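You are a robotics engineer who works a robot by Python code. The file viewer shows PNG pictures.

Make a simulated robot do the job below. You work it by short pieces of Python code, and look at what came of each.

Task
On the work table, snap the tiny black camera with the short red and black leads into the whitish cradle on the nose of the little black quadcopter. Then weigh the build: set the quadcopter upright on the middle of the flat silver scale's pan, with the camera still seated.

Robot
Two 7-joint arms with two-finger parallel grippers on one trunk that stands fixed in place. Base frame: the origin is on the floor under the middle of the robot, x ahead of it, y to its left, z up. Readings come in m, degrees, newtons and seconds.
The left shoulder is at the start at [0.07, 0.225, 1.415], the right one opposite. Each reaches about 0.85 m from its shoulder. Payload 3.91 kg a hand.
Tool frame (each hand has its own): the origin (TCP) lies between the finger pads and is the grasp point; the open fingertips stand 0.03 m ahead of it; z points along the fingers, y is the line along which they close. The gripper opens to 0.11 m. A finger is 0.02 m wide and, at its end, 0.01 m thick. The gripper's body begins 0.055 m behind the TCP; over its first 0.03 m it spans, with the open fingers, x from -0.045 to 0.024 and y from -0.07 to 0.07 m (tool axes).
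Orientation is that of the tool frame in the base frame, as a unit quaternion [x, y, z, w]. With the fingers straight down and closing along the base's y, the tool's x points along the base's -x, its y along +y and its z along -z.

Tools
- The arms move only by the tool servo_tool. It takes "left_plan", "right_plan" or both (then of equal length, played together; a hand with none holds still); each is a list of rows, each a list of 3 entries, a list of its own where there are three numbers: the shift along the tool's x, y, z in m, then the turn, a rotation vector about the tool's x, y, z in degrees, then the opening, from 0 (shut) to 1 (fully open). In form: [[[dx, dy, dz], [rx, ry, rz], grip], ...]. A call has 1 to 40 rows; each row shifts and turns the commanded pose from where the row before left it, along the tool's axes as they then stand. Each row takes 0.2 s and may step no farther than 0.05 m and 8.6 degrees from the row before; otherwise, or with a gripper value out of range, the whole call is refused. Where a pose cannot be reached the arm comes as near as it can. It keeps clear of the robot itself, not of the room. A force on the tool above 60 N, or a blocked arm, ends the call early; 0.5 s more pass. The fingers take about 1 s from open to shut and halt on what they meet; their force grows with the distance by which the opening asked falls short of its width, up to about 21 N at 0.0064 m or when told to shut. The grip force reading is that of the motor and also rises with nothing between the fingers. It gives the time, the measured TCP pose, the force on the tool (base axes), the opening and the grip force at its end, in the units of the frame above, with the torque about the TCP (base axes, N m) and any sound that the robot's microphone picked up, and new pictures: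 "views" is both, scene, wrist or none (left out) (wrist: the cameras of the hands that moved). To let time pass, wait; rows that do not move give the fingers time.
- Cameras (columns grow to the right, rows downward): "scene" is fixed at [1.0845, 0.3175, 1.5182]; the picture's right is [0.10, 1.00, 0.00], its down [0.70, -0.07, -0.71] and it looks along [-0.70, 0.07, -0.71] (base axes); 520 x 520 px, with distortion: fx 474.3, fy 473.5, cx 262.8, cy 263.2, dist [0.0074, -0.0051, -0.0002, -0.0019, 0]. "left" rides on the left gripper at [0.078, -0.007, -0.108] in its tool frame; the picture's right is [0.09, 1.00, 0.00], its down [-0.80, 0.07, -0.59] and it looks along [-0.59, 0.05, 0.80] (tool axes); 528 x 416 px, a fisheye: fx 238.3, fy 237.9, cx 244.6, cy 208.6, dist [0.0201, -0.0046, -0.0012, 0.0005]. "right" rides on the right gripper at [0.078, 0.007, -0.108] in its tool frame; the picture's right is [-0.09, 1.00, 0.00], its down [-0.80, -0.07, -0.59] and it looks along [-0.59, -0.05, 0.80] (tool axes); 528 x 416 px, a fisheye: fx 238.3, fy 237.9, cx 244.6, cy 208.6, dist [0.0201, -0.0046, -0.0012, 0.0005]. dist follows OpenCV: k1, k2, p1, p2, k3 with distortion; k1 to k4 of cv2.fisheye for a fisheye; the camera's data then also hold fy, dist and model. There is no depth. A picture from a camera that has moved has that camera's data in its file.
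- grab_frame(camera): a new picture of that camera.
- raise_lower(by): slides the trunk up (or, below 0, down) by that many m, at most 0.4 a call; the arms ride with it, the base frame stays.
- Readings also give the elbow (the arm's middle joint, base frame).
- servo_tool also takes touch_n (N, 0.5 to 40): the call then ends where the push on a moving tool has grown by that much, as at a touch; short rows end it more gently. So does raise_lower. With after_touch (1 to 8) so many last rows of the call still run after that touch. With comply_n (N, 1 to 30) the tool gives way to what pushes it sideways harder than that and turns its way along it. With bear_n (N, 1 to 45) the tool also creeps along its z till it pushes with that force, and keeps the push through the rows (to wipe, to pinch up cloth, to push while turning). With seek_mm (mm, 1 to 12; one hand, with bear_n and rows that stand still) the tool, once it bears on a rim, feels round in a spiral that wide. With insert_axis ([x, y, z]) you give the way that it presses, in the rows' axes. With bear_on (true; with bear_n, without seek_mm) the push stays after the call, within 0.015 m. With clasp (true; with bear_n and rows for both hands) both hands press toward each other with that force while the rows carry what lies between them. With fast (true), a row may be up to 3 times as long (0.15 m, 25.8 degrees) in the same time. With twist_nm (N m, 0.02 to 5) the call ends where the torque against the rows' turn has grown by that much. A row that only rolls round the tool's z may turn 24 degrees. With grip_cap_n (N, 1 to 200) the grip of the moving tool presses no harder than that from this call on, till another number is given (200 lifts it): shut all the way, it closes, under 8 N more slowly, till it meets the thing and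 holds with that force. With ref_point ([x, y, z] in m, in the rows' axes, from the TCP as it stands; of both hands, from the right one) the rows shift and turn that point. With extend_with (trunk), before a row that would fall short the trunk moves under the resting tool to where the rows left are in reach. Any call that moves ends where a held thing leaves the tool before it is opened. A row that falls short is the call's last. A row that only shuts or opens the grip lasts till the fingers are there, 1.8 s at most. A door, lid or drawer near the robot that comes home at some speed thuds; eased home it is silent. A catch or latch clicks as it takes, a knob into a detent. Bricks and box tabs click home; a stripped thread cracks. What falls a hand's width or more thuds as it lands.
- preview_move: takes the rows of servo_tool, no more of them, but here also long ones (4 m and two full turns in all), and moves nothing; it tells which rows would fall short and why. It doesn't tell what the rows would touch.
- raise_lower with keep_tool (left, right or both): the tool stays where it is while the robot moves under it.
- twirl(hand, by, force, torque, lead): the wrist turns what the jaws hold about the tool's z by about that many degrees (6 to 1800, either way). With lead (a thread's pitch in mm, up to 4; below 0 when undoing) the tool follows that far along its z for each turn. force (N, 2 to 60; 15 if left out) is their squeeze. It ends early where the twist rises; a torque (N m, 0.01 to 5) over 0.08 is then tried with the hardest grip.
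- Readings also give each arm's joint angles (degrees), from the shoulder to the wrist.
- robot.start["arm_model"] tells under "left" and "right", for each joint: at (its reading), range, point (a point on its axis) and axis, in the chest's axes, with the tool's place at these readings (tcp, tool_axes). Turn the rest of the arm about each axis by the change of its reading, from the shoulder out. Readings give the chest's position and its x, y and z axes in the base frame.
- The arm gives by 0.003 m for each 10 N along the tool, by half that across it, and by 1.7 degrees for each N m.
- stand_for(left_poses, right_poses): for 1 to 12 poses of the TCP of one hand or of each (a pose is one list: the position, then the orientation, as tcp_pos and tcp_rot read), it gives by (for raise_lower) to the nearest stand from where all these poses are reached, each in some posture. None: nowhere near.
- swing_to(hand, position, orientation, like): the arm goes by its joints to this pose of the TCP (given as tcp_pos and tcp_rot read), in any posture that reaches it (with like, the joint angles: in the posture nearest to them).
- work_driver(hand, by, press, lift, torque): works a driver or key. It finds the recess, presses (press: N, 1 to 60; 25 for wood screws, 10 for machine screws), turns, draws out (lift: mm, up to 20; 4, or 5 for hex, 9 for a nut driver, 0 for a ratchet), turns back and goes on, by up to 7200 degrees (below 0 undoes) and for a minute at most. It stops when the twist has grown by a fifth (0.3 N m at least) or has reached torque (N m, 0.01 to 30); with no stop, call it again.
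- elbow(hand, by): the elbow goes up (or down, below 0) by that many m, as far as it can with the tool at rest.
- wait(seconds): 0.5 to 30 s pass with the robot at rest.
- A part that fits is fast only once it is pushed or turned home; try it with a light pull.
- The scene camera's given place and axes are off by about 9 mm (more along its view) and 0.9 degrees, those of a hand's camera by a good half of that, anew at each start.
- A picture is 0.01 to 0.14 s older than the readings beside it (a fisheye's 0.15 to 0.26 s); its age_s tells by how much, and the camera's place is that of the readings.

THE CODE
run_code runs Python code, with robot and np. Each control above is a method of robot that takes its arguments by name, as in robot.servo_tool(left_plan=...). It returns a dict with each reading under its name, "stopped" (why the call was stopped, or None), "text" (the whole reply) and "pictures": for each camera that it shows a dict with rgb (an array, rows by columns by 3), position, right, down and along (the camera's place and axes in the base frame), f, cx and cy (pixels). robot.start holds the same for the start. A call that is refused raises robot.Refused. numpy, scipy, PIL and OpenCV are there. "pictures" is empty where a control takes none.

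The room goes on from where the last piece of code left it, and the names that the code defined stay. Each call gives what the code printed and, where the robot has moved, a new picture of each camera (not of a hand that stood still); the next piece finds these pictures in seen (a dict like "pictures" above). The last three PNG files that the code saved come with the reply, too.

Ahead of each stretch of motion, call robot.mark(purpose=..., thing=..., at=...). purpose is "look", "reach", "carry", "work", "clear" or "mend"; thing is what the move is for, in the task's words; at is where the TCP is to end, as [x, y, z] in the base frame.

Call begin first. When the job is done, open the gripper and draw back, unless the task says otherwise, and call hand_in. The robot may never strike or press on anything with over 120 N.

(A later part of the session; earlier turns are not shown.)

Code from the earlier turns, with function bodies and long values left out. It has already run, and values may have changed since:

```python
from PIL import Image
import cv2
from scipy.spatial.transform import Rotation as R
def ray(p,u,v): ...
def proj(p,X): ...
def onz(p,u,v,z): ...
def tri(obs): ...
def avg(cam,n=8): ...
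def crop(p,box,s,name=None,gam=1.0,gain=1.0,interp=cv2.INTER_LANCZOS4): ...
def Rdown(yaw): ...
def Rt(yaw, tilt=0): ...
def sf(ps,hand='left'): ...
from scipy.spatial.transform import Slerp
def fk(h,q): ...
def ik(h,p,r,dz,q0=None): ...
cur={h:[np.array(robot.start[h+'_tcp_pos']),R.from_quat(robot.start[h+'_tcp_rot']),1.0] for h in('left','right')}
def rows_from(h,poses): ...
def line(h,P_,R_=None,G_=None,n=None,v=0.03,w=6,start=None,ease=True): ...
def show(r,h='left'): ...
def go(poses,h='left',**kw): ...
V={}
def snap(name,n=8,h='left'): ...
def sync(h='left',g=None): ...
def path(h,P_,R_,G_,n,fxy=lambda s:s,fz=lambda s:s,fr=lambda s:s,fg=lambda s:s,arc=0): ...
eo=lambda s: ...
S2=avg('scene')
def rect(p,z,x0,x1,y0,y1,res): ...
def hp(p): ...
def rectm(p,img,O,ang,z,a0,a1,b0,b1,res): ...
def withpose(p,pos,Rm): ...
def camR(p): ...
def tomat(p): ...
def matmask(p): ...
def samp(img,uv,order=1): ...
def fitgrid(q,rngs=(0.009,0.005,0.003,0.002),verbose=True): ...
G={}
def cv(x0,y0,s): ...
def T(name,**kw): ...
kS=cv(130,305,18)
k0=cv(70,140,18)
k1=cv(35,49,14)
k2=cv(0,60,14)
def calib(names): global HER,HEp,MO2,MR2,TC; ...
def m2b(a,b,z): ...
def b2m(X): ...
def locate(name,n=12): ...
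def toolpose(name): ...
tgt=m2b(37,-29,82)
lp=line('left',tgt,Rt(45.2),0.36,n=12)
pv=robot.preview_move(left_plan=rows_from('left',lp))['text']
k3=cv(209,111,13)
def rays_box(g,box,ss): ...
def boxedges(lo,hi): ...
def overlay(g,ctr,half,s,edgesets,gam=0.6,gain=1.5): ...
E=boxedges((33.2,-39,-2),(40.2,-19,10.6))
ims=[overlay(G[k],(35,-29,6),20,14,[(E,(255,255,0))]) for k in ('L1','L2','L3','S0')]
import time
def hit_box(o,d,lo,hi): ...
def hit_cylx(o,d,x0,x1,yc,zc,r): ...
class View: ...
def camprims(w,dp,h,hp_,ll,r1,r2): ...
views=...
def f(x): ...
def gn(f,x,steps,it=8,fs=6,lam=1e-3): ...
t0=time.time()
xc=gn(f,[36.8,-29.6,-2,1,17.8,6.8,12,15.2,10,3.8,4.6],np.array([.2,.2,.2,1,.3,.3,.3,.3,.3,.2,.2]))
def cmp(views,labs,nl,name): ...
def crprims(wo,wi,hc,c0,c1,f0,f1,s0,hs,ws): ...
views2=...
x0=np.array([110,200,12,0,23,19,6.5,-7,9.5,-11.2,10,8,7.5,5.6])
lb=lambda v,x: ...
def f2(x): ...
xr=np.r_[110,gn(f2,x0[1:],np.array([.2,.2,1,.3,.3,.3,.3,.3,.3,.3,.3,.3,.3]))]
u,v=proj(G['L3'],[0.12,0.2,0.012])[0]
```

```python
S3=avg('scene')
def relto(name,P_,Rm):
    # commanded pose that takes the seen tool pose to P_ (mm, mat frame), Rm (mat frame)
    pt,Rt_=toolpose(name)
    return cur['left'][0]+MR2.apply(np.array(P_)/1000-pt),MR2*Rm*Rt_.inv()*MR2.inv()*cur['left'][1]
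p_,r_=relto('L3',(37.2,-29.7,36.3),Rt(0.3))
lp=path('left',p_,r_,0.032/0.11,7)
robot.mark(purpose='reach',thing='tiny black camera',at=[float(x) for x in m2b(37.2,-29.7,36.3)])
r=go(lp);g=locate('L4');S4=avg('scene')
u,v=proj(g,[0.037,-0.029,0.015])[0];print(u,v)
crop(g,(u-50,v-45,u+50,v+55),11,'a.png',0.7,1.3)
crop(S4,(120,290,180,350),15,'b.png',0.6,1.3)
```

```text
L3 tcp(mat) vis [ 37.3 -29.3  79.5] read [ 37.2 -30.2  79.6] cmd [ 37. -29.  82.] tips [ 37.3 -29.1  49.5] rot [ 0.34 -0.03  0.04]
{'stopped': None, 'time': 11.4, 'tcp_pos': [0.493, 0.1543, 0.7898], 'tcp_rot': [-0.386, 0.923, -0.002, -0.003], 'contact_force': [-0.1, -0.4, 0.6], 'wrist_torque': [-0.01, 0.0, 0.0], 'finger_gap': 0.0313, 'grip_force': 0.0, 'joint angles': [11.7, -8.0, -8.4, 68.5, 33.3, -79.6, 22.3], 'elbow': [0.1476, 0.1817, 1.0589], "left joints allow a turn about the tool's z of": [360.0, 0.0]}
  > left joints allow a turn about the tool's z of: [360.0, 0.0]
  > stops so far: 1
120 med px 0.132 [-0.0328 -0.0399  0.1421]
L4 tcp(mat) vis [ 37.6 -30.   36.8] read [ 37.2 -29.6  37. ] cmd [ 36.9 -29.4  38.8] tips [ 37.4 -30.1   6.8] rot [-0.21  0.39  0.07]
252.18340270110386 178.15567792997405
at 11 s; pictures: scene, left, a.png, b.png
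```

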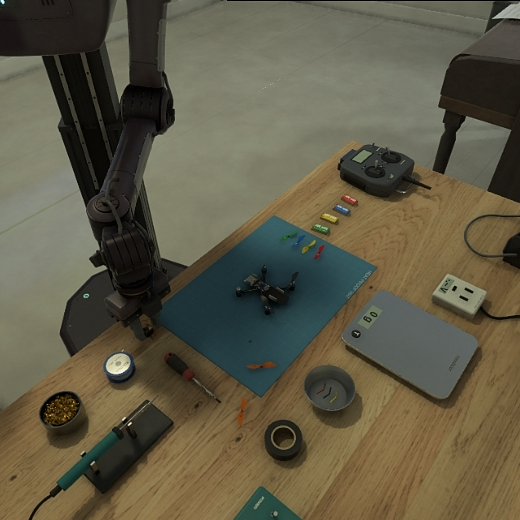

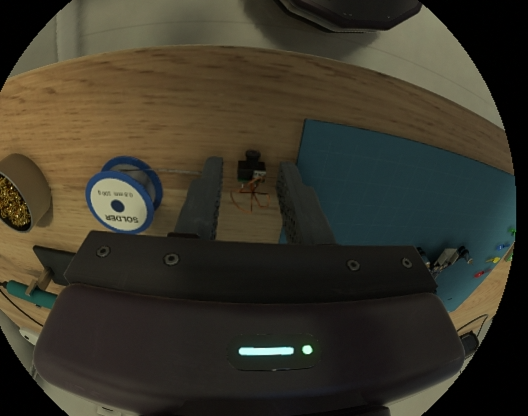

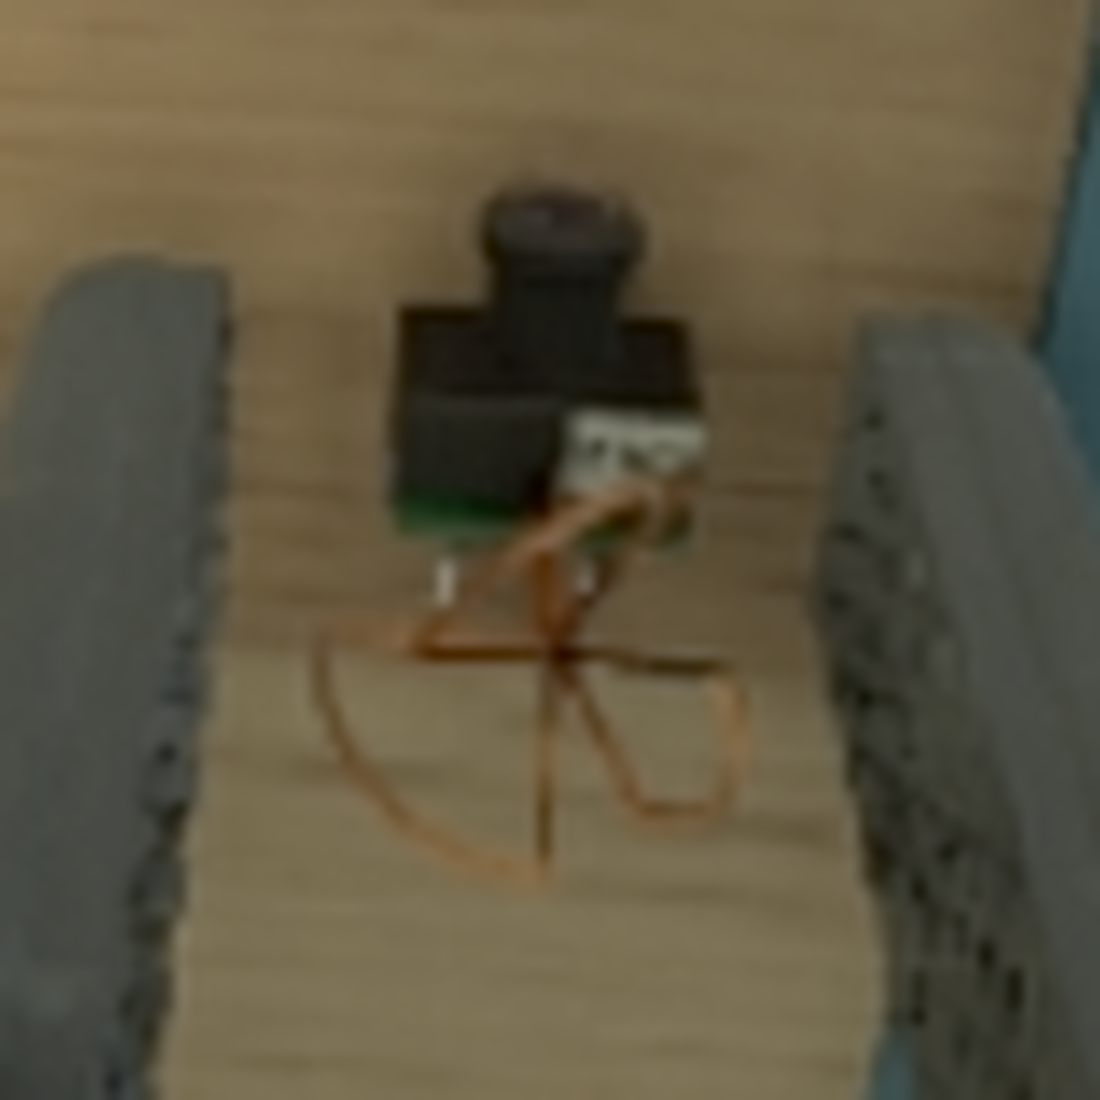

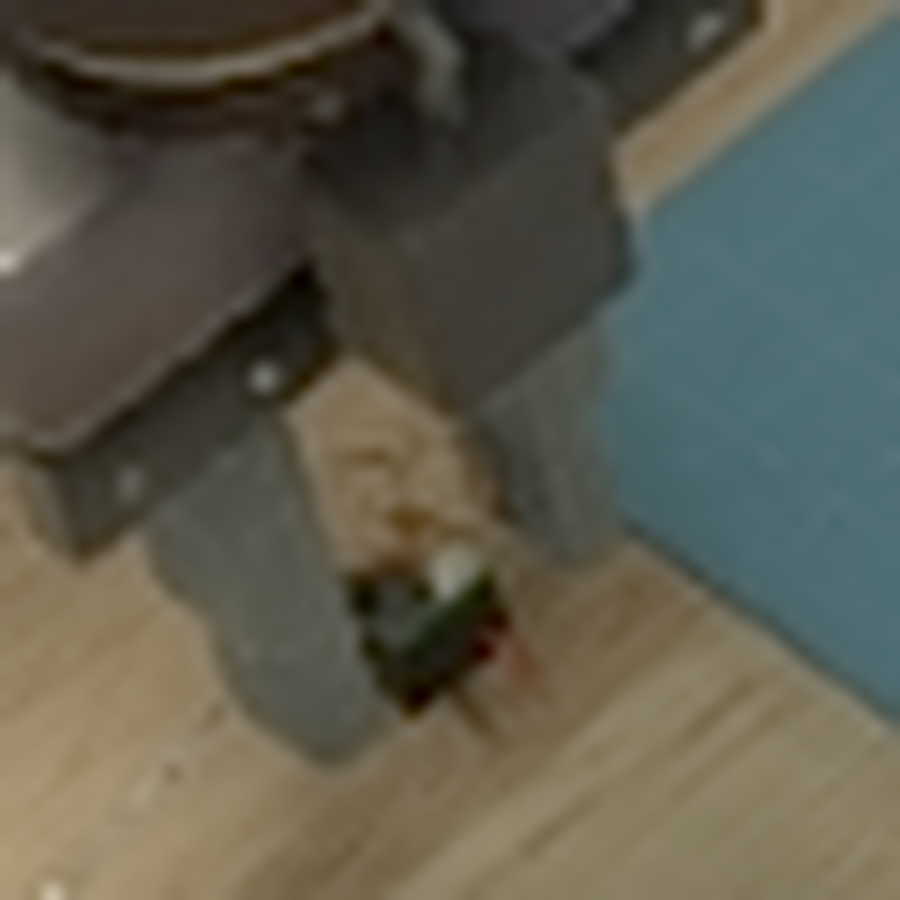

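```python
r=robot.wait(seconds=0.5);show(r)
g=locate('L4b')
def fingers(pt,Rt_,gap):
    E=boxedges((-10,gap/2,0),(10,gap/2+10,30))+boxedges((-10,-gap/2-10,0),(10,-gap/2,30))
    return [(pt*1000+Rt_.apply(a),pt*1000+Rt_.apply(b)) for a,b in E]
def sg(S): q=dict(G['S0']);q['rgb']=S['rgb'];return q
ims=[]
for n,S,gap in (('L4b',S4,33.3),('L3',S3,42),('L2',S2,55.9)):
    pt,Rt_=toolpose(n);ims.append(overlay(sg(S),pt*1000-[0,0,20],26,12,[(fingers(pt,Rt_,gap),(255,255,0))]))
pt,Rt_=toolpose('L4b');ims.append(overlay(g,pt*1000-[0,0,20],52,6,[(fingers(pt,Rt_,33.3),(255,255,0))]))
Image.fromarray(np.vstack([np.hstack(ims[:2]),np.hstack(ims[2:])])).save('a.png')
```

```text
{'stopped': None, 'time': 11.9, 'tcp_pos': [0.4931, 0.1545, 0.7898], 'tcp_rot': [-0.386, 0.923, -0.002, -0.003], 'contact_force': [0.0, -0.5, -0.1], 'mean force': [-0.29, 0.09, 0.03], 'wrist_torque': [-0.03, 0.01, 0.01], 'finger_gap': 0.0313, 'grip_force': 0.0, 'joint angles': [11.7, -7.9, -8.4, 68.5, 33.3, -79.6, 22.3], 'elbow': [0.1495, 0.1811, 1.0575]}
  > stops so far: 1
117 med px 0.129 [-0.032  -0.0395  0.1419]
L4b tcp(mat) vis [ 38.2 -29.2  36.5] read [ 37.4 -29.5  37. ] cmd [ 36.9 -29.4  38.8] tips [ 38.  -29.3   6.5] rot [-0.06  0.47  0.11]
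L4b tcp(mat) vis [ 38.2 -29.2  36.5] read [ 37.4 -29.5  37. ] cmd [ 36.9 -29.4  38.8] tips [ 38.  -29.3   6.5] rot [-0.06  0.47  0.11]
L3 tcp(mat) vis [ 37.3 -29.3  79.5] read [ 37.2 -30.2  79.6] cmd [ 36.9 -29.4  38.8] tips [ 37.3 -29.1  49.5] rot [ 0.34 -0.03  0.04]
L2 tcp(mat) vis [105.2 186.4  74.1] read [105.1 186.3  74.9] cmd [ 36.9 -29.4  38.8] tips [105.4 186.3  44.1] rot [-0.19 -0.31 -0.33]
L4b tcp(mat) vis [ 38.2 -29.2  36.5] read [ 37.4 -29.5  37. ] cmd [ 36.9 -29.4  38.8] tips [ 38.  -29.3   6.5] rot [-0.06  0.47  0.11]
at 12 s; pictures: scene, a.png
```

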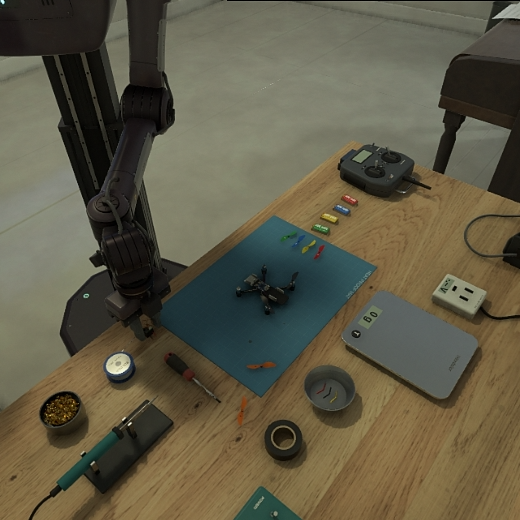

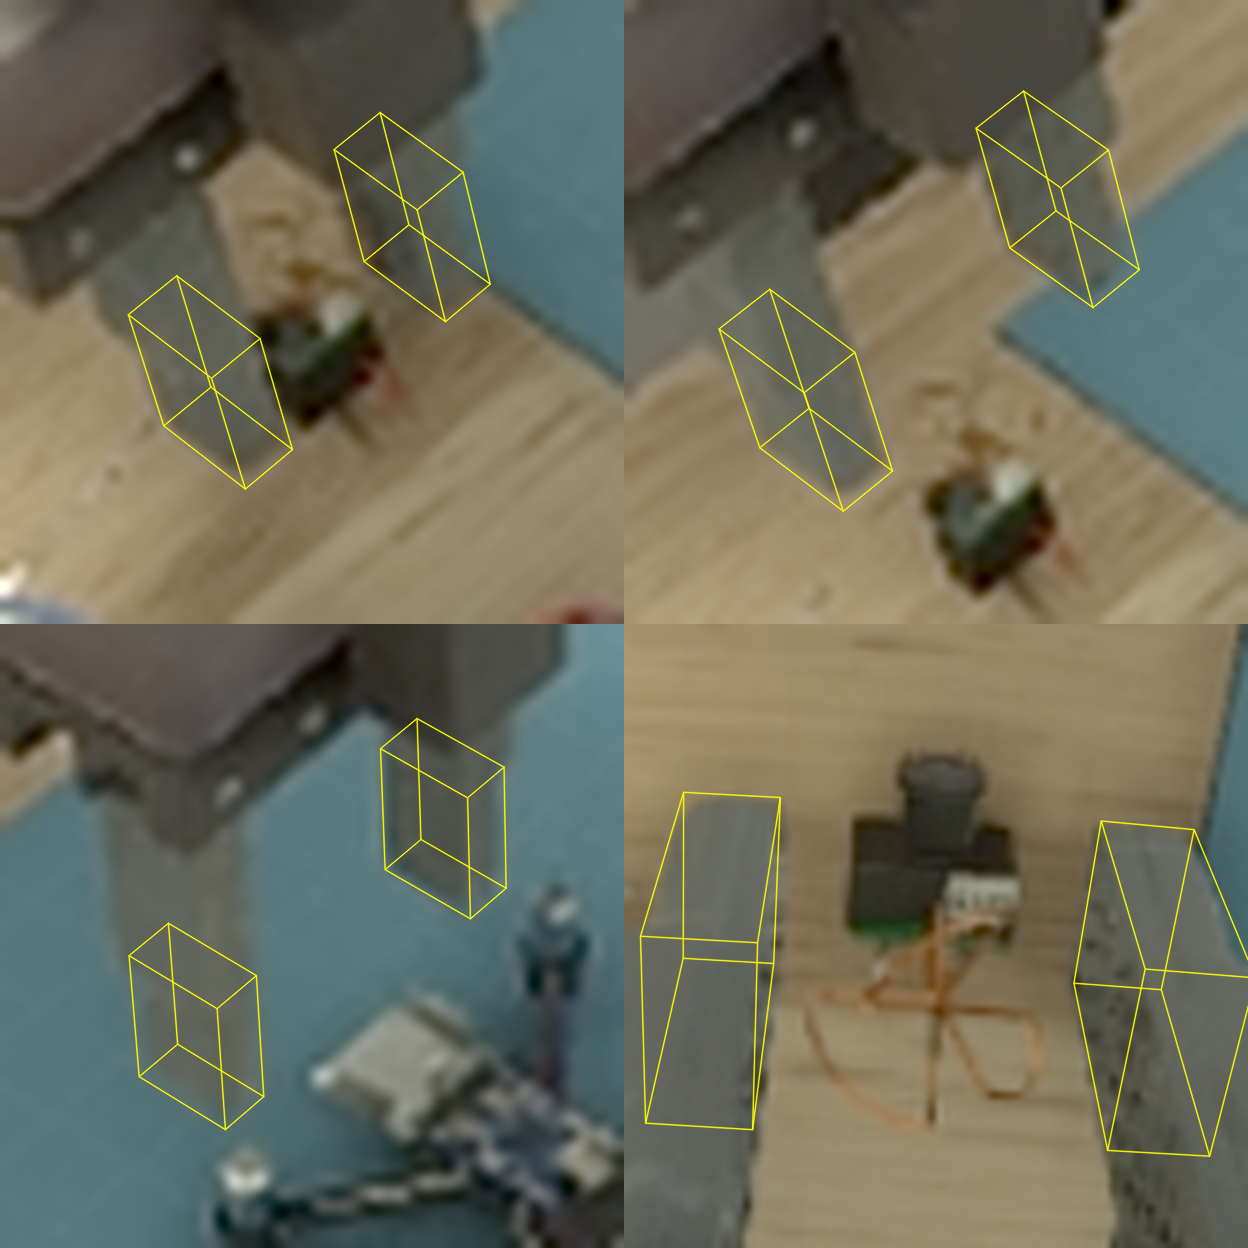

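```python
p,r_,g_=cur['left']
robot.mark(purpose='reach',thing='tiny black camera',at=[float(x) for x in m2b(37.2,-29.7,36.0)])
r=go([(p+[0,0,-0.0008],r_,0.027/0.11),(p+[0,0,-0.0008],r_,0),(p+[0,0,-0.0008],r_,0),(p+[0,0,-0.0008],r_,0)],grip_cap_n=4)
g=locate('L5')
u,v=proj(g,[0.037,-0.029,0.015])[0];print(u,v)
crop(g,(u-50,v-45,u+50,v+55),11,'a.png',0.7,1.3)
```

```text
{'stopped': None, 'time': 13.7, 'tcp_pos': [0.4929, 0.1539, 0.7893], 'tcp_rot': [-0.386, 0.923, -0.003, 0.0], 'contact_force': [-0.6, -0.2, -0.9], 'mean force': [-0.04, -0.15, -0.12], 'wrist_torque': [-0.03, -0.01, 0.01], 'finger_gap': 0.0217, 'grip_force': 4.6, 'joint angles': [11.5, -8.1, -8.3, 68.7, 33.3, -79.2, 22.3], 'elbow': [0.1477, 0.1804, 1.06], "left joints allow a turn about the tool's z of": [360.0, 0.0]}
  > left joints allow a turn about the tool's z of: [360.0, 0.0]
  > stops so far: 1
122 med px 0.151 [-0.0332 -0.0393  0.1411]
L5 tcp(mat) vis [ 37.6 -29.5  36.1] read [ 36.8 -29.8  36.5] cmd [ 36.9 -29.4  38. ] tips [ 37.5 -29.7   6.1] rot [-0.33  0.12  0.1 ]
251.60526631854668 178.53760653331187
at 14 s; pictures: scene, left, a.png
```

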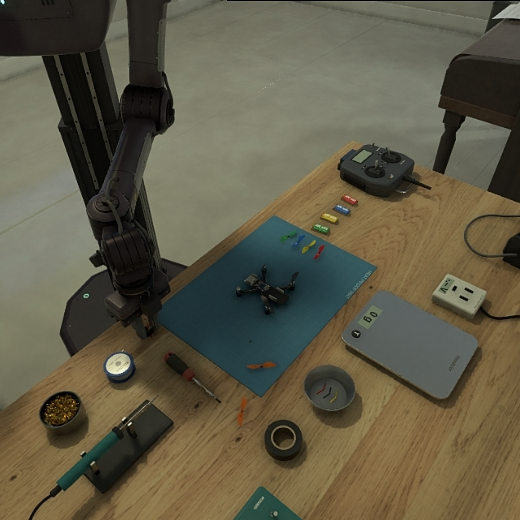

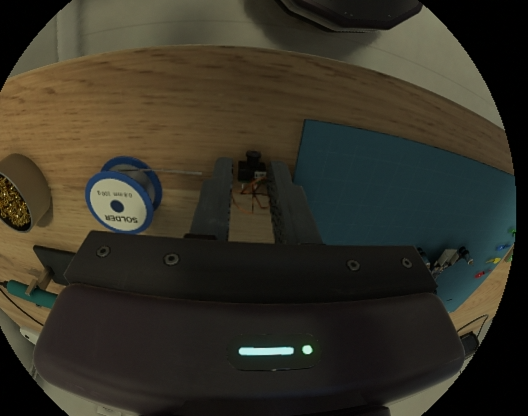

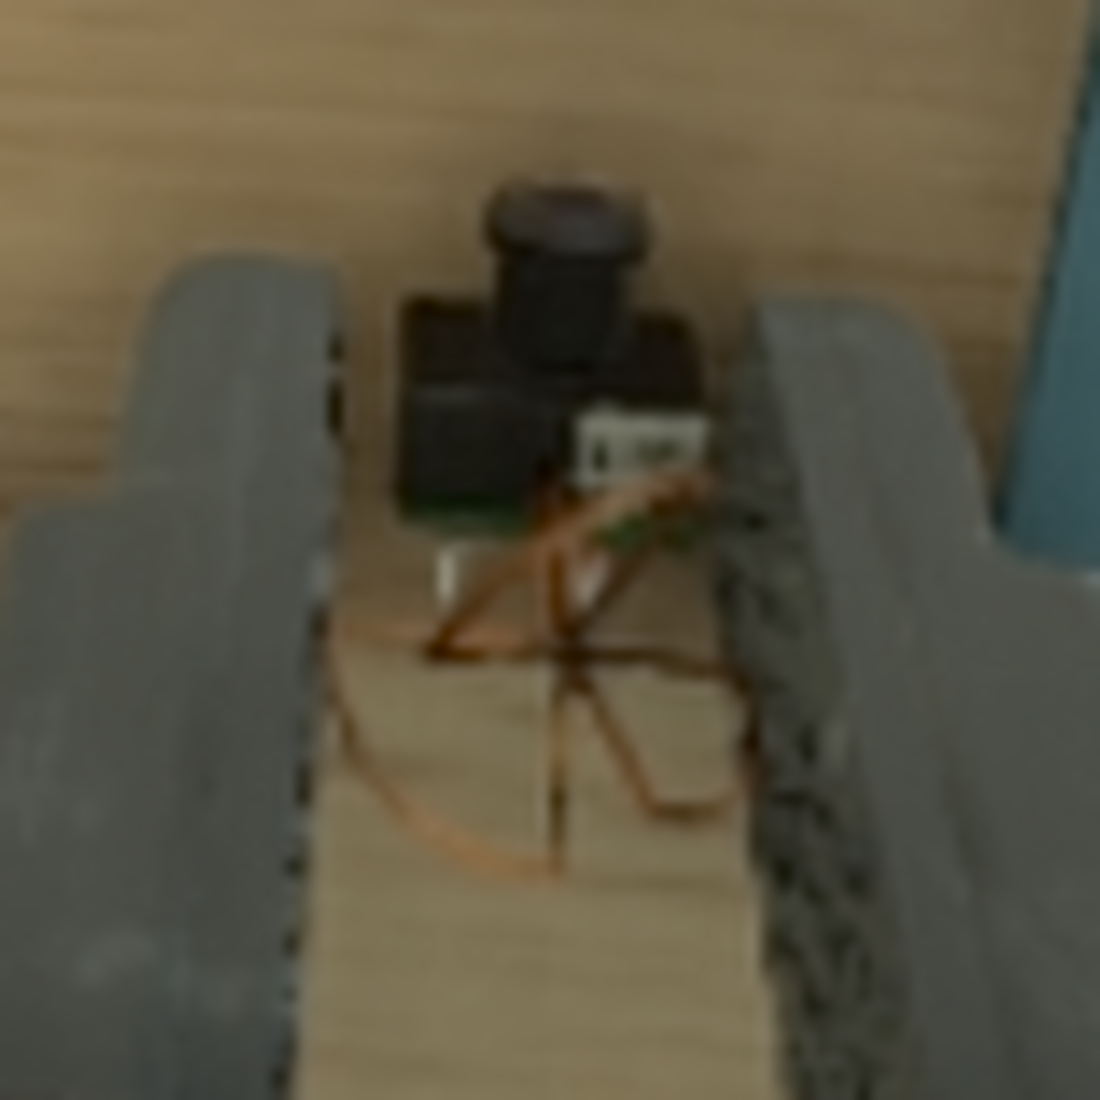

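```python
r=robot.wait(seconds=0.5);show(r)
g=locate('L5b',24)
u,v=proj(g,[0.037,-0.029,0.015])[0];print(u,v)
crop(g,(u-36,v-32,u+36,v+44),15,'a.png',0.7,1.6)
def tview(name): q=dict(TC);q['rgb']=V[name]['rgb'];return q
RT0=Rt(0).inv()   # upright camera frame in tool axes
def fitheld(name,x0=None,free=(0,1,5)):
    x0=np.array([0.7,0,38.4,0,0,0.]) if x0 is None else np.array(x0,float);free=list(free)
    v=View(tview(name),x0[:3]+[2,0,-7],22)
    def full(y): x=x0.copy();x[free]=y;return x
    lb=lambda x:v.labels(camprims(*xc[4:]),x[:3],(RT0*R.from_euler('xyz',x[3:],degrees=True)).as_matrix())
    y=gn(lambda y:v.resid(lb(full(y)),9),x0[free],np.array([.15,.15,.3,1,1,1])[free]);return full(y),v,lb(full(y))
a=fitheld('L4b',[1,0,39.1,0,0,0],(0,1,3,5));b=fitheld('L5b',None,(0,1,3,5))
cmp([a[1],b[1]],[a[2],b[2]],9,'b.png')
```

```text
{'stopped': None, 'time': 14.2, 'tcp_pos': [0.4929, 0.1539, 0.7893], 'tcp_rot': [-0.386, 0.923, -0.003, 0.0], 'contact_force': [-0.3, 0.6, 0.1], 'mean force': [-0.32, 0.02, 0.06], 'wrist_torque': [-0.02, 0.02, 0.0], 'finger_gap': 0.0217, 'grip_force': 5.5, 'joint angles': [11.5, -8.1, -8.3, 68.7, 33.2, -79.2, 22.3], 'elbow': [0.1477, 0.1804, 1.06]}
  > stops so far: 1
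118 med px 0.133 [-0.0332 -0.0393  0.1411]
L5b tcp(mat) vis [ 37.6 -29.5  36.1] read [ 36.8 -29.8  36.5] cmd [ 36.9 -29.4  38. ] tips [ 37.6 -29.7   6.1] rot [-0.3   0.14  0.1 ]
251.61878508989673 178.46660635329505
rms 6.93 [ 0.87 -0.24 -0.58  0.31]
rms 6.96 [ 0.48  0.56 -1.5  -0.67]
at 14 s; pictures: scene, a.png, b.png
```

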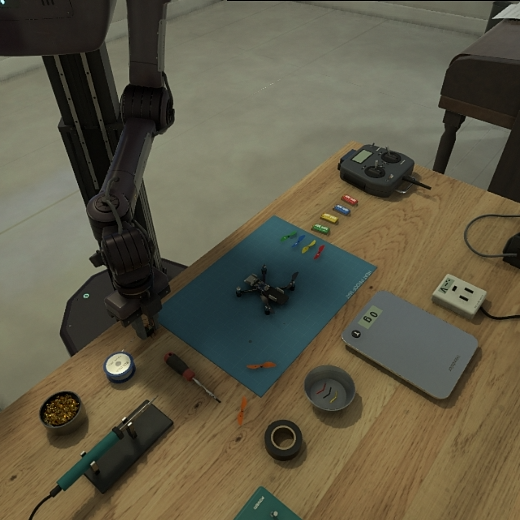

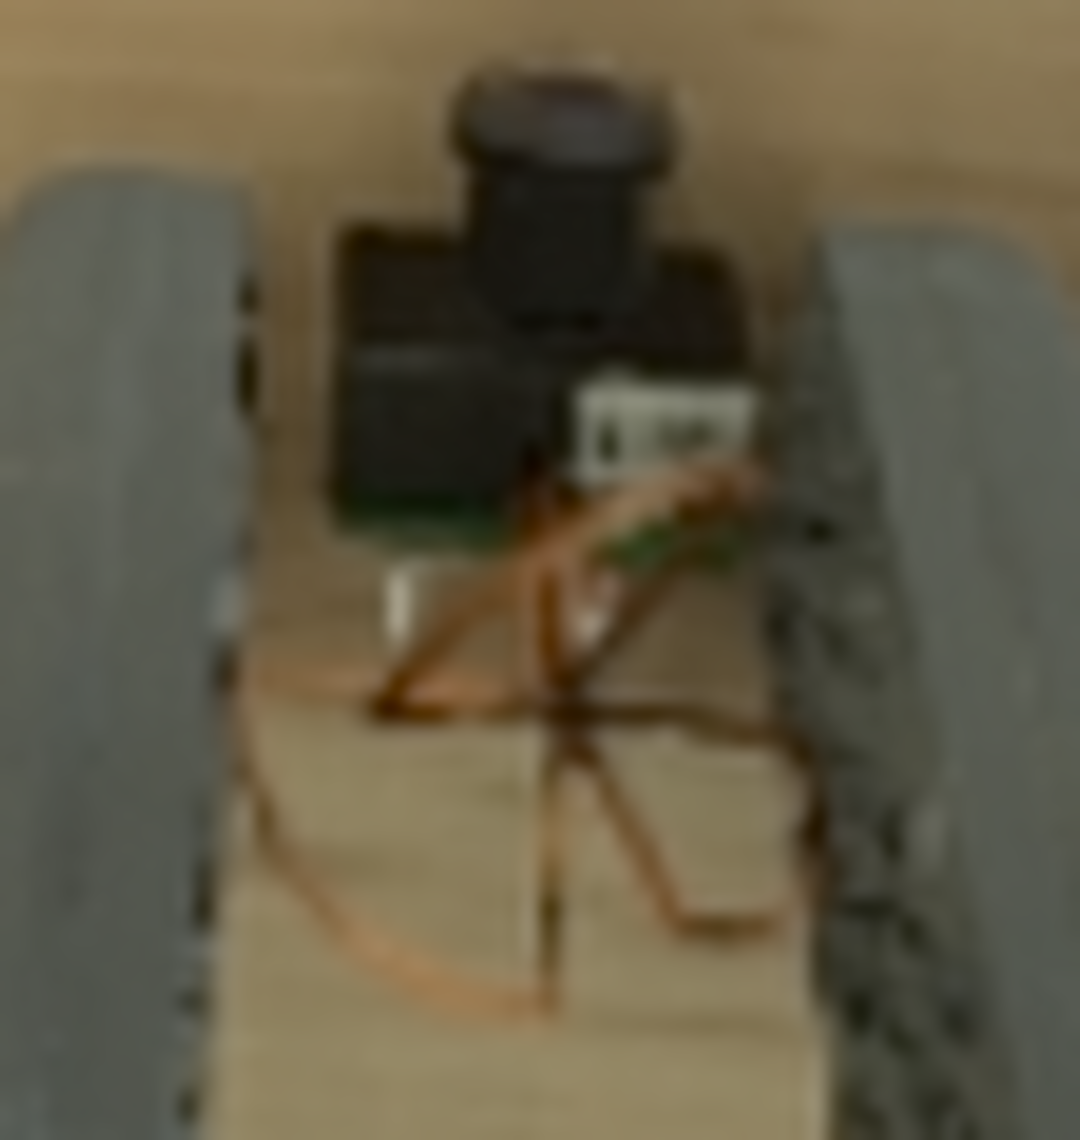

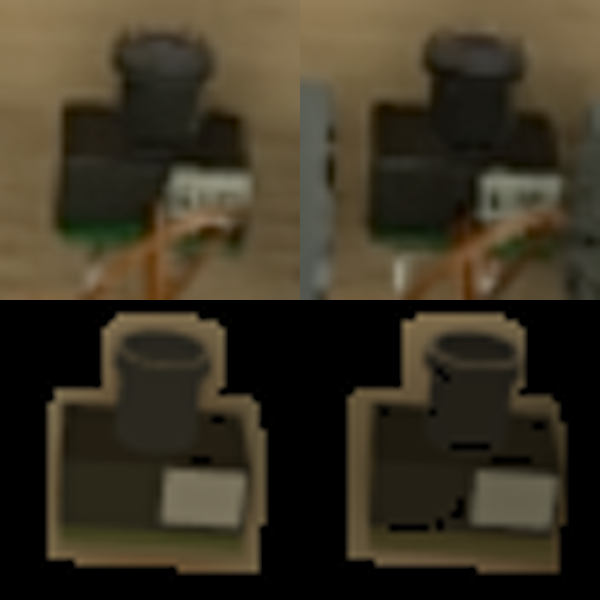

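```python
p,r0,g_=cur['left']
p_,r_=relto('L5b',(24.1,-29.3,35.7),Rt(0,9))
robot.mark(purpose='mend',thing='tiny black camera',at=[float(x) for x in m2b(24.1,-29.3,35.7)])
go_=0.030/0.11
lp=[(p,r0,go_)]+line('left',p_,r_,go_,n=5,start=(p,r0,go_))+[(p_,r_,go_)]*2
r=go(lp);g=locate('L6',16);S6=avg('scene')
u,v=proj(g,[0.037,-0.029,0.015])[0];print(u,v)
crop(g,(u-40,v-36,u+40,v+44),13,'a.png',0.7,1.6)
def fitcam(name,x0,free):
    x0=np.array(x0,float);free=list(free);v=View(G[name],x0[:3]+[-2,0,7],22)
    def full(y): x=x0.copy();x[free]=y;return x
    lb=lambda x:v.labels(camprims(*xc[4:]),x[:3],R.from_euler('xyz',x[3:],degrees=True).as_matrix())
    return full(gn(lambda y:v.resid(lb(full(y)),9),x0[free],np.array([.15,.15,.3,1,1,1])[free]))
for n in ('L3','L4','L4b','L6'): x6=fitcam(n,[36.7,-29.5,-2.35,0,0,0],(0,1,5))
pt,Rt_=toolpose('L6');print('far',pt*1000+Rt_.apply([-10,0,30]),'near',pt*1000+Rt_.apply([10,0,30]))
def antenna(hub):
    E=[]
    for k in range(3):
        Rz=R.from_euler('z',120*k,degrees=True);s1=Rz.apply([0,-12.2,0]);s2=Rz.apply([8.7,0,8.7])
        pts=[hub]+[hub+np.cos(t)*s1+np.sin(t)*s2 for t in np.linspace(0,np.pi/2,7)]+[hub];E+=list(zip(pts[:-1],pts[1:]))
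    return E
hub=np.array([38.1,-29.6,29.2])
ims=[overlay(G[k],(36,-29,20),32,9,[(antenna(hub),(0,255,255))]) for k in ('L1','L4','L6')]+[overlay(sg(S6),(30,-29,20),18,16,[(antenna(hub),(0,255,255)),(fingers(pt,Rt_,31.8),(255,255,0))])]
Image.fromarray(np.vstack([np.hstack(ims[:2]),np.hstack(ims[2:])])).save('b.png')
```

```text
L5b tcp(mat) vis [ 37.6 -29.5  36.1] read [ 36.8 -29.8  36.5] cmd [ 36.9 -29.4  38. ] tips [ 37.6 -29.7   6.1] rot [-0.3   0.14  0.1 ]
{'stopped': None, 'time': 16.4, 'tcp_pos': [0.4828, 0.1442, 0.7896], 'tcp_rot': [-0.385, 0.92, 0.032, 0.072], 'contact_force': [0.9, 0.4, 0.2], 'mean force': [0.27, 0.04, 0.15], 'wrist_torque': [-0.04, -0.03, 0.02], 'finger_gap': 0.03, 'grip_force': 0.1, 'joint angles': [7.8, -5.0, -19.2, 72.2, 40.3, -73.8, 25.6], 'elbow': [0.1295, 0.1919, 1.0507], "left joints allow a turn about the tool's z of": [360.0, -10.0]}
  > left joints allow a turn about the tool's z of: [360.0, -10.0]
  > stops so far: 1
111 med px 0.158 [-0.0621 -0.0403  0.1283]
L6 tcp(mat) vis [ 24.3 -29.7  35.8] read [ 22.8 -29.5  36.7] cmd [ 23.3 -29.2  37.6] tips [ 28.9 -29.6   6.1] rot [ 0.05 -8.89  0.24]
249.91748745364472 190.94735279240635
rms 7.6 [ 36.86 -29.72   0.38]
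rms 6.98 [ 36.86 -29.48   0.67]
rms 7.01 [ 36.96 -29.44   0.48]
rms 4.59 [ 37.01 -28.88  -1.14]
L6 tcp(mat) vis [ 24.3 -29.7  35.8] read [ 22.8 -29.5  36.7] cmd [ 23.3 -29.2  37.6] tips [ 28.9 -29.6   6.1] rot [ 0.05 -8.89  0.24]
far [ 38.81988605 -29.56884228   7.69552757] near [ 19.06045528 -29.65297742   4.60395563]
at 16 s; pictures: scene, left, a.png, b.png
```

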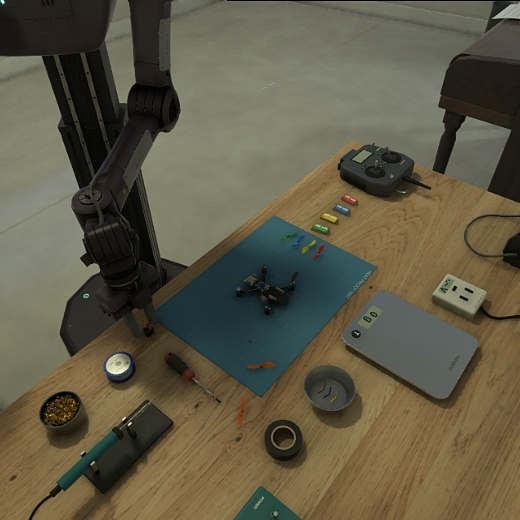

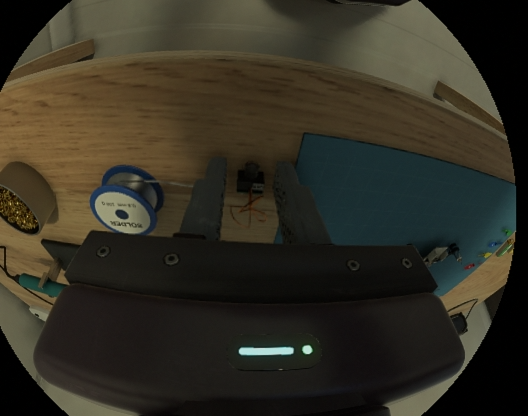

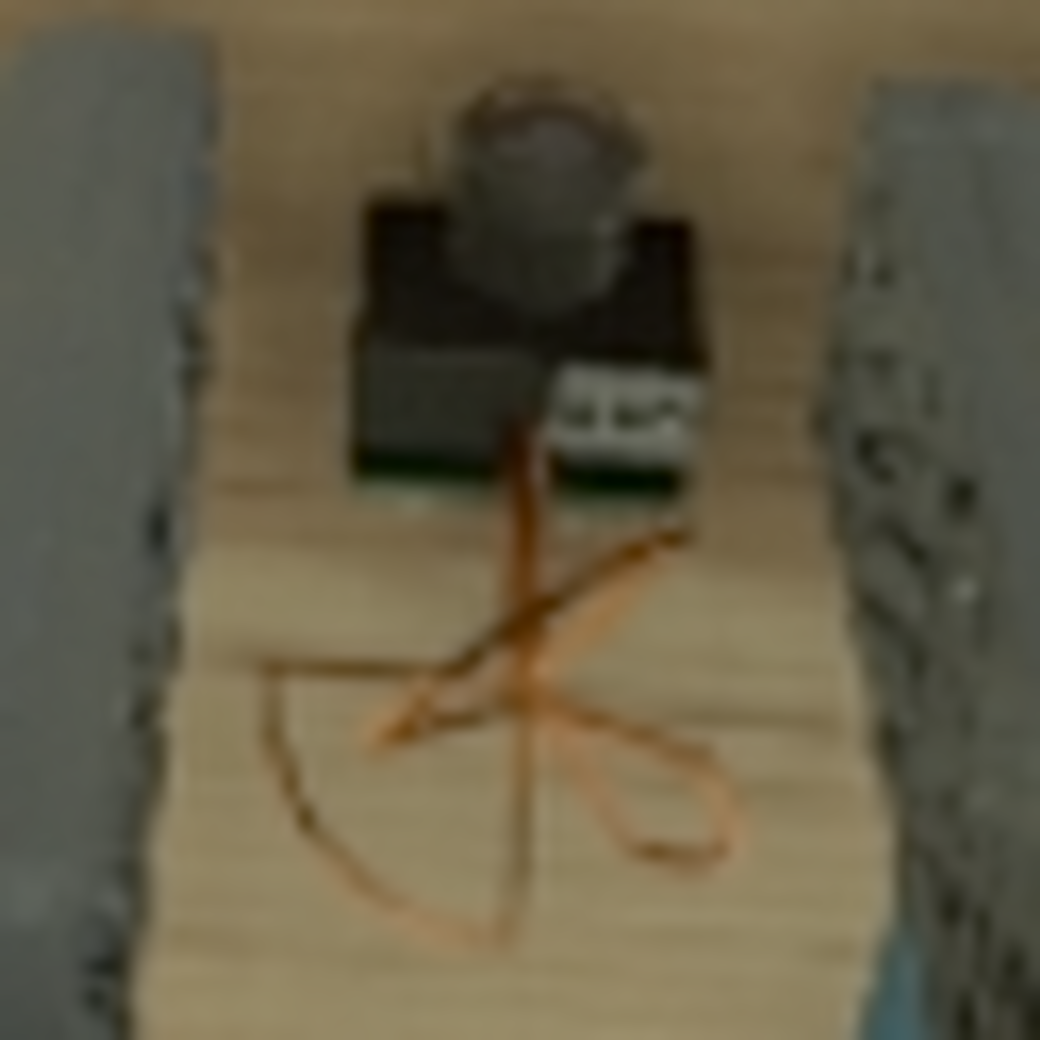

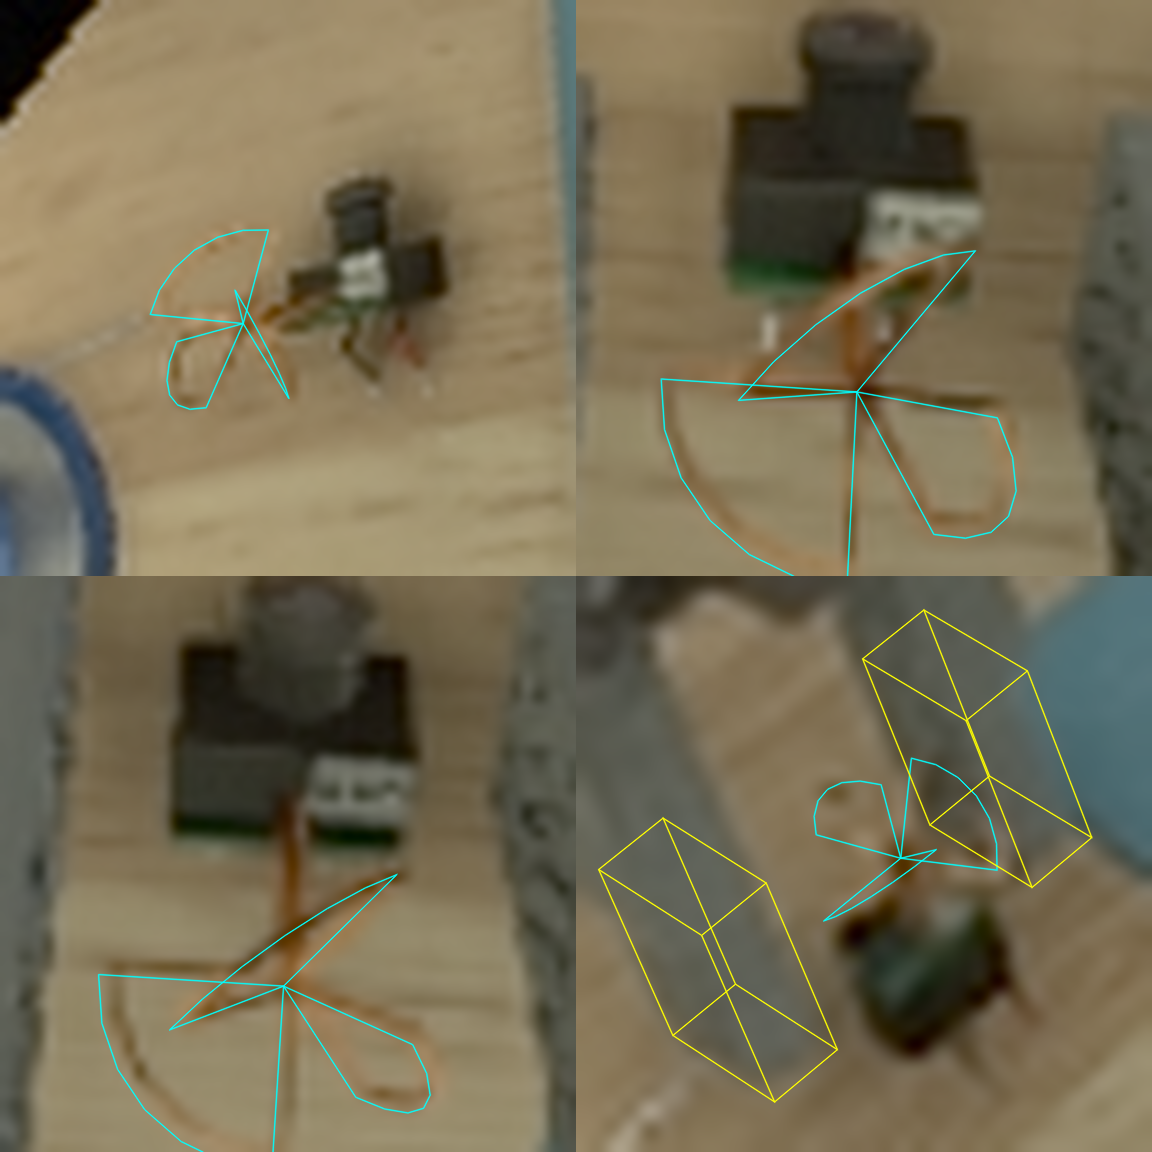

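```python
p,r_,g_=cur['left'];p=p+MR2.apply([0.0004,0.0007,-0.0002])
robot.mark(purpose='reach',thing='tiny black camera',at=[float(x) for x in m2b(24.7,-29.0,35.6)])
r=go([(p,r_,0.026/0.11),(p,r_,0),(p,r_,0),(p,r_,0)],grip_cap_n=4)
g=locate('L7',16)
u,v=proj(g,[0.037,-0.029,0.015])[0];print(u,v)
crop(g,(u-40,v-40,u+40,v+40),13,'a.png',0.7,1.8)
x7=fitcam('L7',[36.9,-29.,-2.35,0,0,0],(0,1,5))
pt,Rt_=toolpose('L7');print('far',pt*1000+Rt_.apply([-10,0,30]),'near',pt*1000+Rt_.apply([10,0,30]))
```

```text
{'stopped': None, 'time': 18.4, 'tcp_pos': [0.4837, 0.1437, 0.7882], 'tcp_rot': [-0.385, 0.919, 0.033, 0.072], 'contact_force': [-0.2, 0.3, 1.0], 'mean force': [-0.04, 0.19, 0.16], 'wrist_torque': [0.04, 0.03, 0.01], 'finger_gap': 0.0177, 'grip_force': 4.2, 'joint angles': [7.8, -5.0, -19.1, 72.2, 40.2, -73.7, 25.6], 'elbow': [0.1295, 0.1919, 1.0507], "left joints allow a turn about the tool's z of": [360.0, -10.0]}
  > left joints allow a turn about the tool's z of: [360.0, -10.0]
  > stops so far: 1
114 med px 0.133 [-0.0621 -0.0396  0.128 ]
L7 tcp(mat) vis [ 24.6 -29.   35.8] read [ 23.1 -30.5  35.3] cmd [ 23.7 -28.5  37.4] tips [ 29.3 -28.9   6.2] rot [ 0.12 -9.1   0.16]
248.88620462145337 190.36130671560133
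rms 5.07 [ 36.67 -29.01  -0.67]
L7 tcp(mat) vis [ 24.6 -29.   35.8] read [ 23.1 -30.5  35.3] cmd [ 23.7 -28.5  37.4] tips [ 29.3 -28.9   6.2] rot [ 0.12 -9.1   0.16]
far [ 39.2118101  -28.87261474   7.78185626] near [ 19.46377825 -28.92703062   4.61763804]
at 18 s; pictures: scene, left, a.png
```

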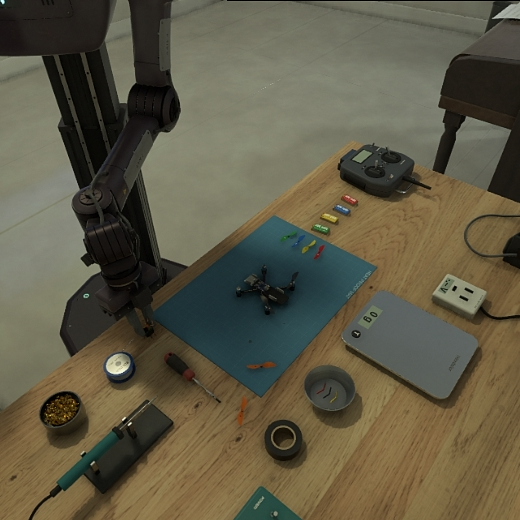

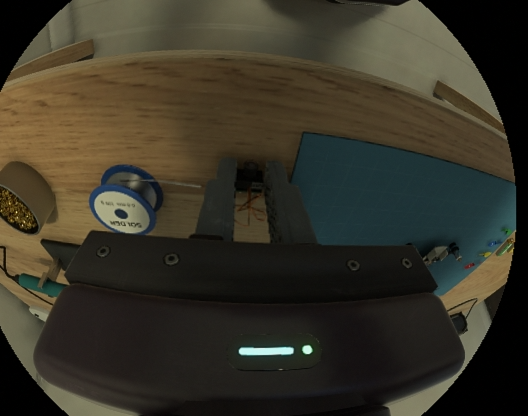

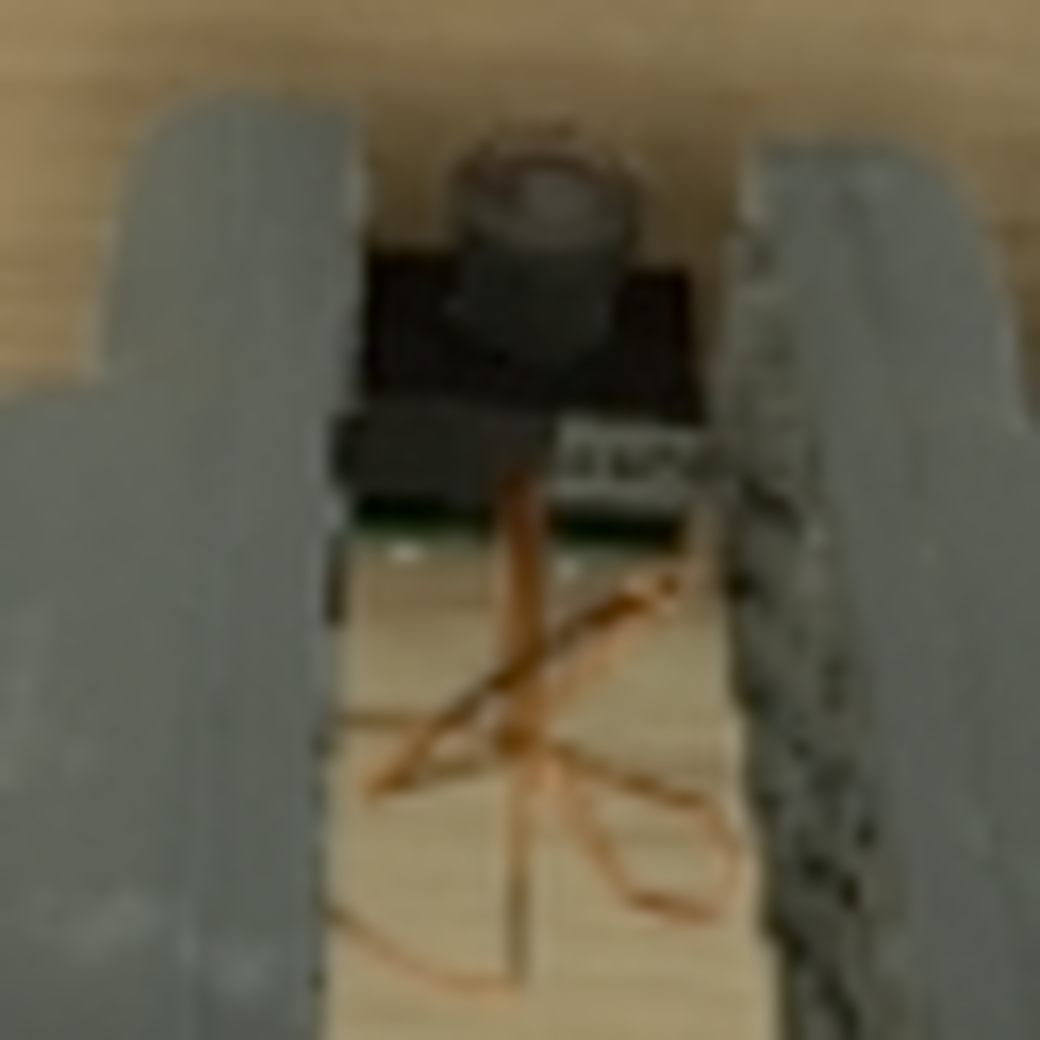

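```python
p,r0,g_=cur['left']
robot.mark(purpose='carry',thing='tiny black camera',at=[float(x) for x in m2b(99.9,200.1,63.1)])
r=go([(p,r0,0),(p,r0,0)],grip_cap_n=12)
g=locate('L8',12);x8=fitcam('L8',x7,(0,1,5))
pt,Rt_=toolpose('L8');held_p=Rt_.inv().apply(x8[:3]-pt*1000);held_R=Rt_.inv()*R.from_euler('z',x8[5],degrees=True);print(held_p)
def tcrop(name,s=9): return crop(V[name],(205,140,295,235),s,None,0.7,1.8)
if 0.0155<r['left_finger_gap']<0.0185 and abs(x8[0]-x7[0])<0.7:
    p_,r_=relto('L8',(99.9,200.1,63.5),Rt(0.3,9.1))
    n=20;lp=[]
    sm=lambda s:3*s*s-2*s**3
    sl=Slerp([0,1],R.concatenate([r0,r_]))
    for i in range(1,n+1):
        t=i/n;sxy=sm(np.clip((t-0.1)/0.78,0,1));up=0.045*sm(min(1,t/0.42));dn=(0.045-(p_[2]-p[2]))*sm(np.clip((t-0.7)/0.3,0,1))
        lp.append((np.r_[p[:2]+(p_-p)[:2]*sxy,p[2]+up-dn],sl(sxy),0))
    lp+=[lp[-1]]*2
    pv=robot.preview_move(left_plan=rows_from('left',lp))['text'];print(pv)
    if pv.startswith('every'):
        r=go(lp);g=locate('L9',16);S9=avg('scene')
        Image.fromarray(np.hstack([tcrop('L8'),tcrop('L9')])).save('a.png')
        crop(S9,(215,235,295,315),12,'b.png',0.6,1.3)
```

```text
{'stopped': None, 'time': 19.1, 'tcp_pos': [0.4836, 0.1434, 0.7884], 'tcp_rot': [-0.385, 0.92, 0.033, 0.071], 'contact_force': [-0.1, -0.7, 0.2], 'mean force': [-0.14, 0.17, 0.35], 'wrist_torque': [0.0, -0.01, 0.01], 'finger_gap': 0.0173, 'grip_force': 11.5, 'joint angles': [7.8, -4.9, -19.2, 72.2, 40.3, -73.8, 25.6], 'elbow': [0.1285, 0.1901, 1.0519], "left joints allow a turn about the tool's z of": [360.0, -10.0]}
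  > left joints allow a turn about the tool's z of: [360.0, -10.0]
  > stops so far: 1
113 med px 0.163 [-0.062  -0.04    0.1285]
L8 tcp(mat) vis [ 24.4 -29.2  36. ] read [ 22.8 -30.6  35.5] cmd [ 23.7 -28.5  37.4] tips [ 29.1 -29.    6.4] rot [ 0.21 -8.91  0.18]
rms 4.8 [ 36.49 -29.27  -1.47]
L8 tcp(mat) vis [ 24.4 -29.2  36. ] read [ 22.8 -30.6  35.5] cmd [ 23.7 -28.5  37.4] tips [ 29.1 -29.    6.4] rot [ 0.21 -8.91  0.18]
[-5.98508363 -0.28341559 39.80544593]
L8 tcp(mat) vis [ 24.4 -29.2  36. ] read [ 22.8 -30.6  35.5] cmd [ 23.7 -28.5  37.4] tips [ 29.1 -29.    6.4] rot [ 0.21 -8.91  0.18]
every row is in reach
{'stopped': None, 'time': 23.6, 'tcp_pos': [0.3734, 0.36, 0.8165], 'tcp_rot': [-0.385, 0.919, 0.031, 0.075], 'contact_force': [0.2, 0.3, -0.3], 'mean force': [0.28, 0.14, -0.12], 'wrist_torque': [-0.01, -0.03, 0.0], 'finger_gap': 0.0172, 'grip_force': 12.1, 'joint angles': [-12.2, -5.8, 17.0, 99.7, 26.7, -76.6, 0.9], 'elbow': [0.0266, 0.1997, 1.0467], "left joints allow a turn about the tool's z of": [310.0, -30.0]}
  > left joints allow a turn about the tool's z of: [310.0, -30.0]
  > stops so far: 1
270 med px 0.128 [0.0115 0.1912 0.1556]
L9 tcp(mat) vis [ 98.6 201.2  63.7] read [ 98.9 200.2  63.5] cmd [ 99.2 200.8  64.9] tips [103.5 201.   34.1] rot [-0.27 -9.34  0.18]
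at 24 s; pictures: scene, left, a.png, b.png
```

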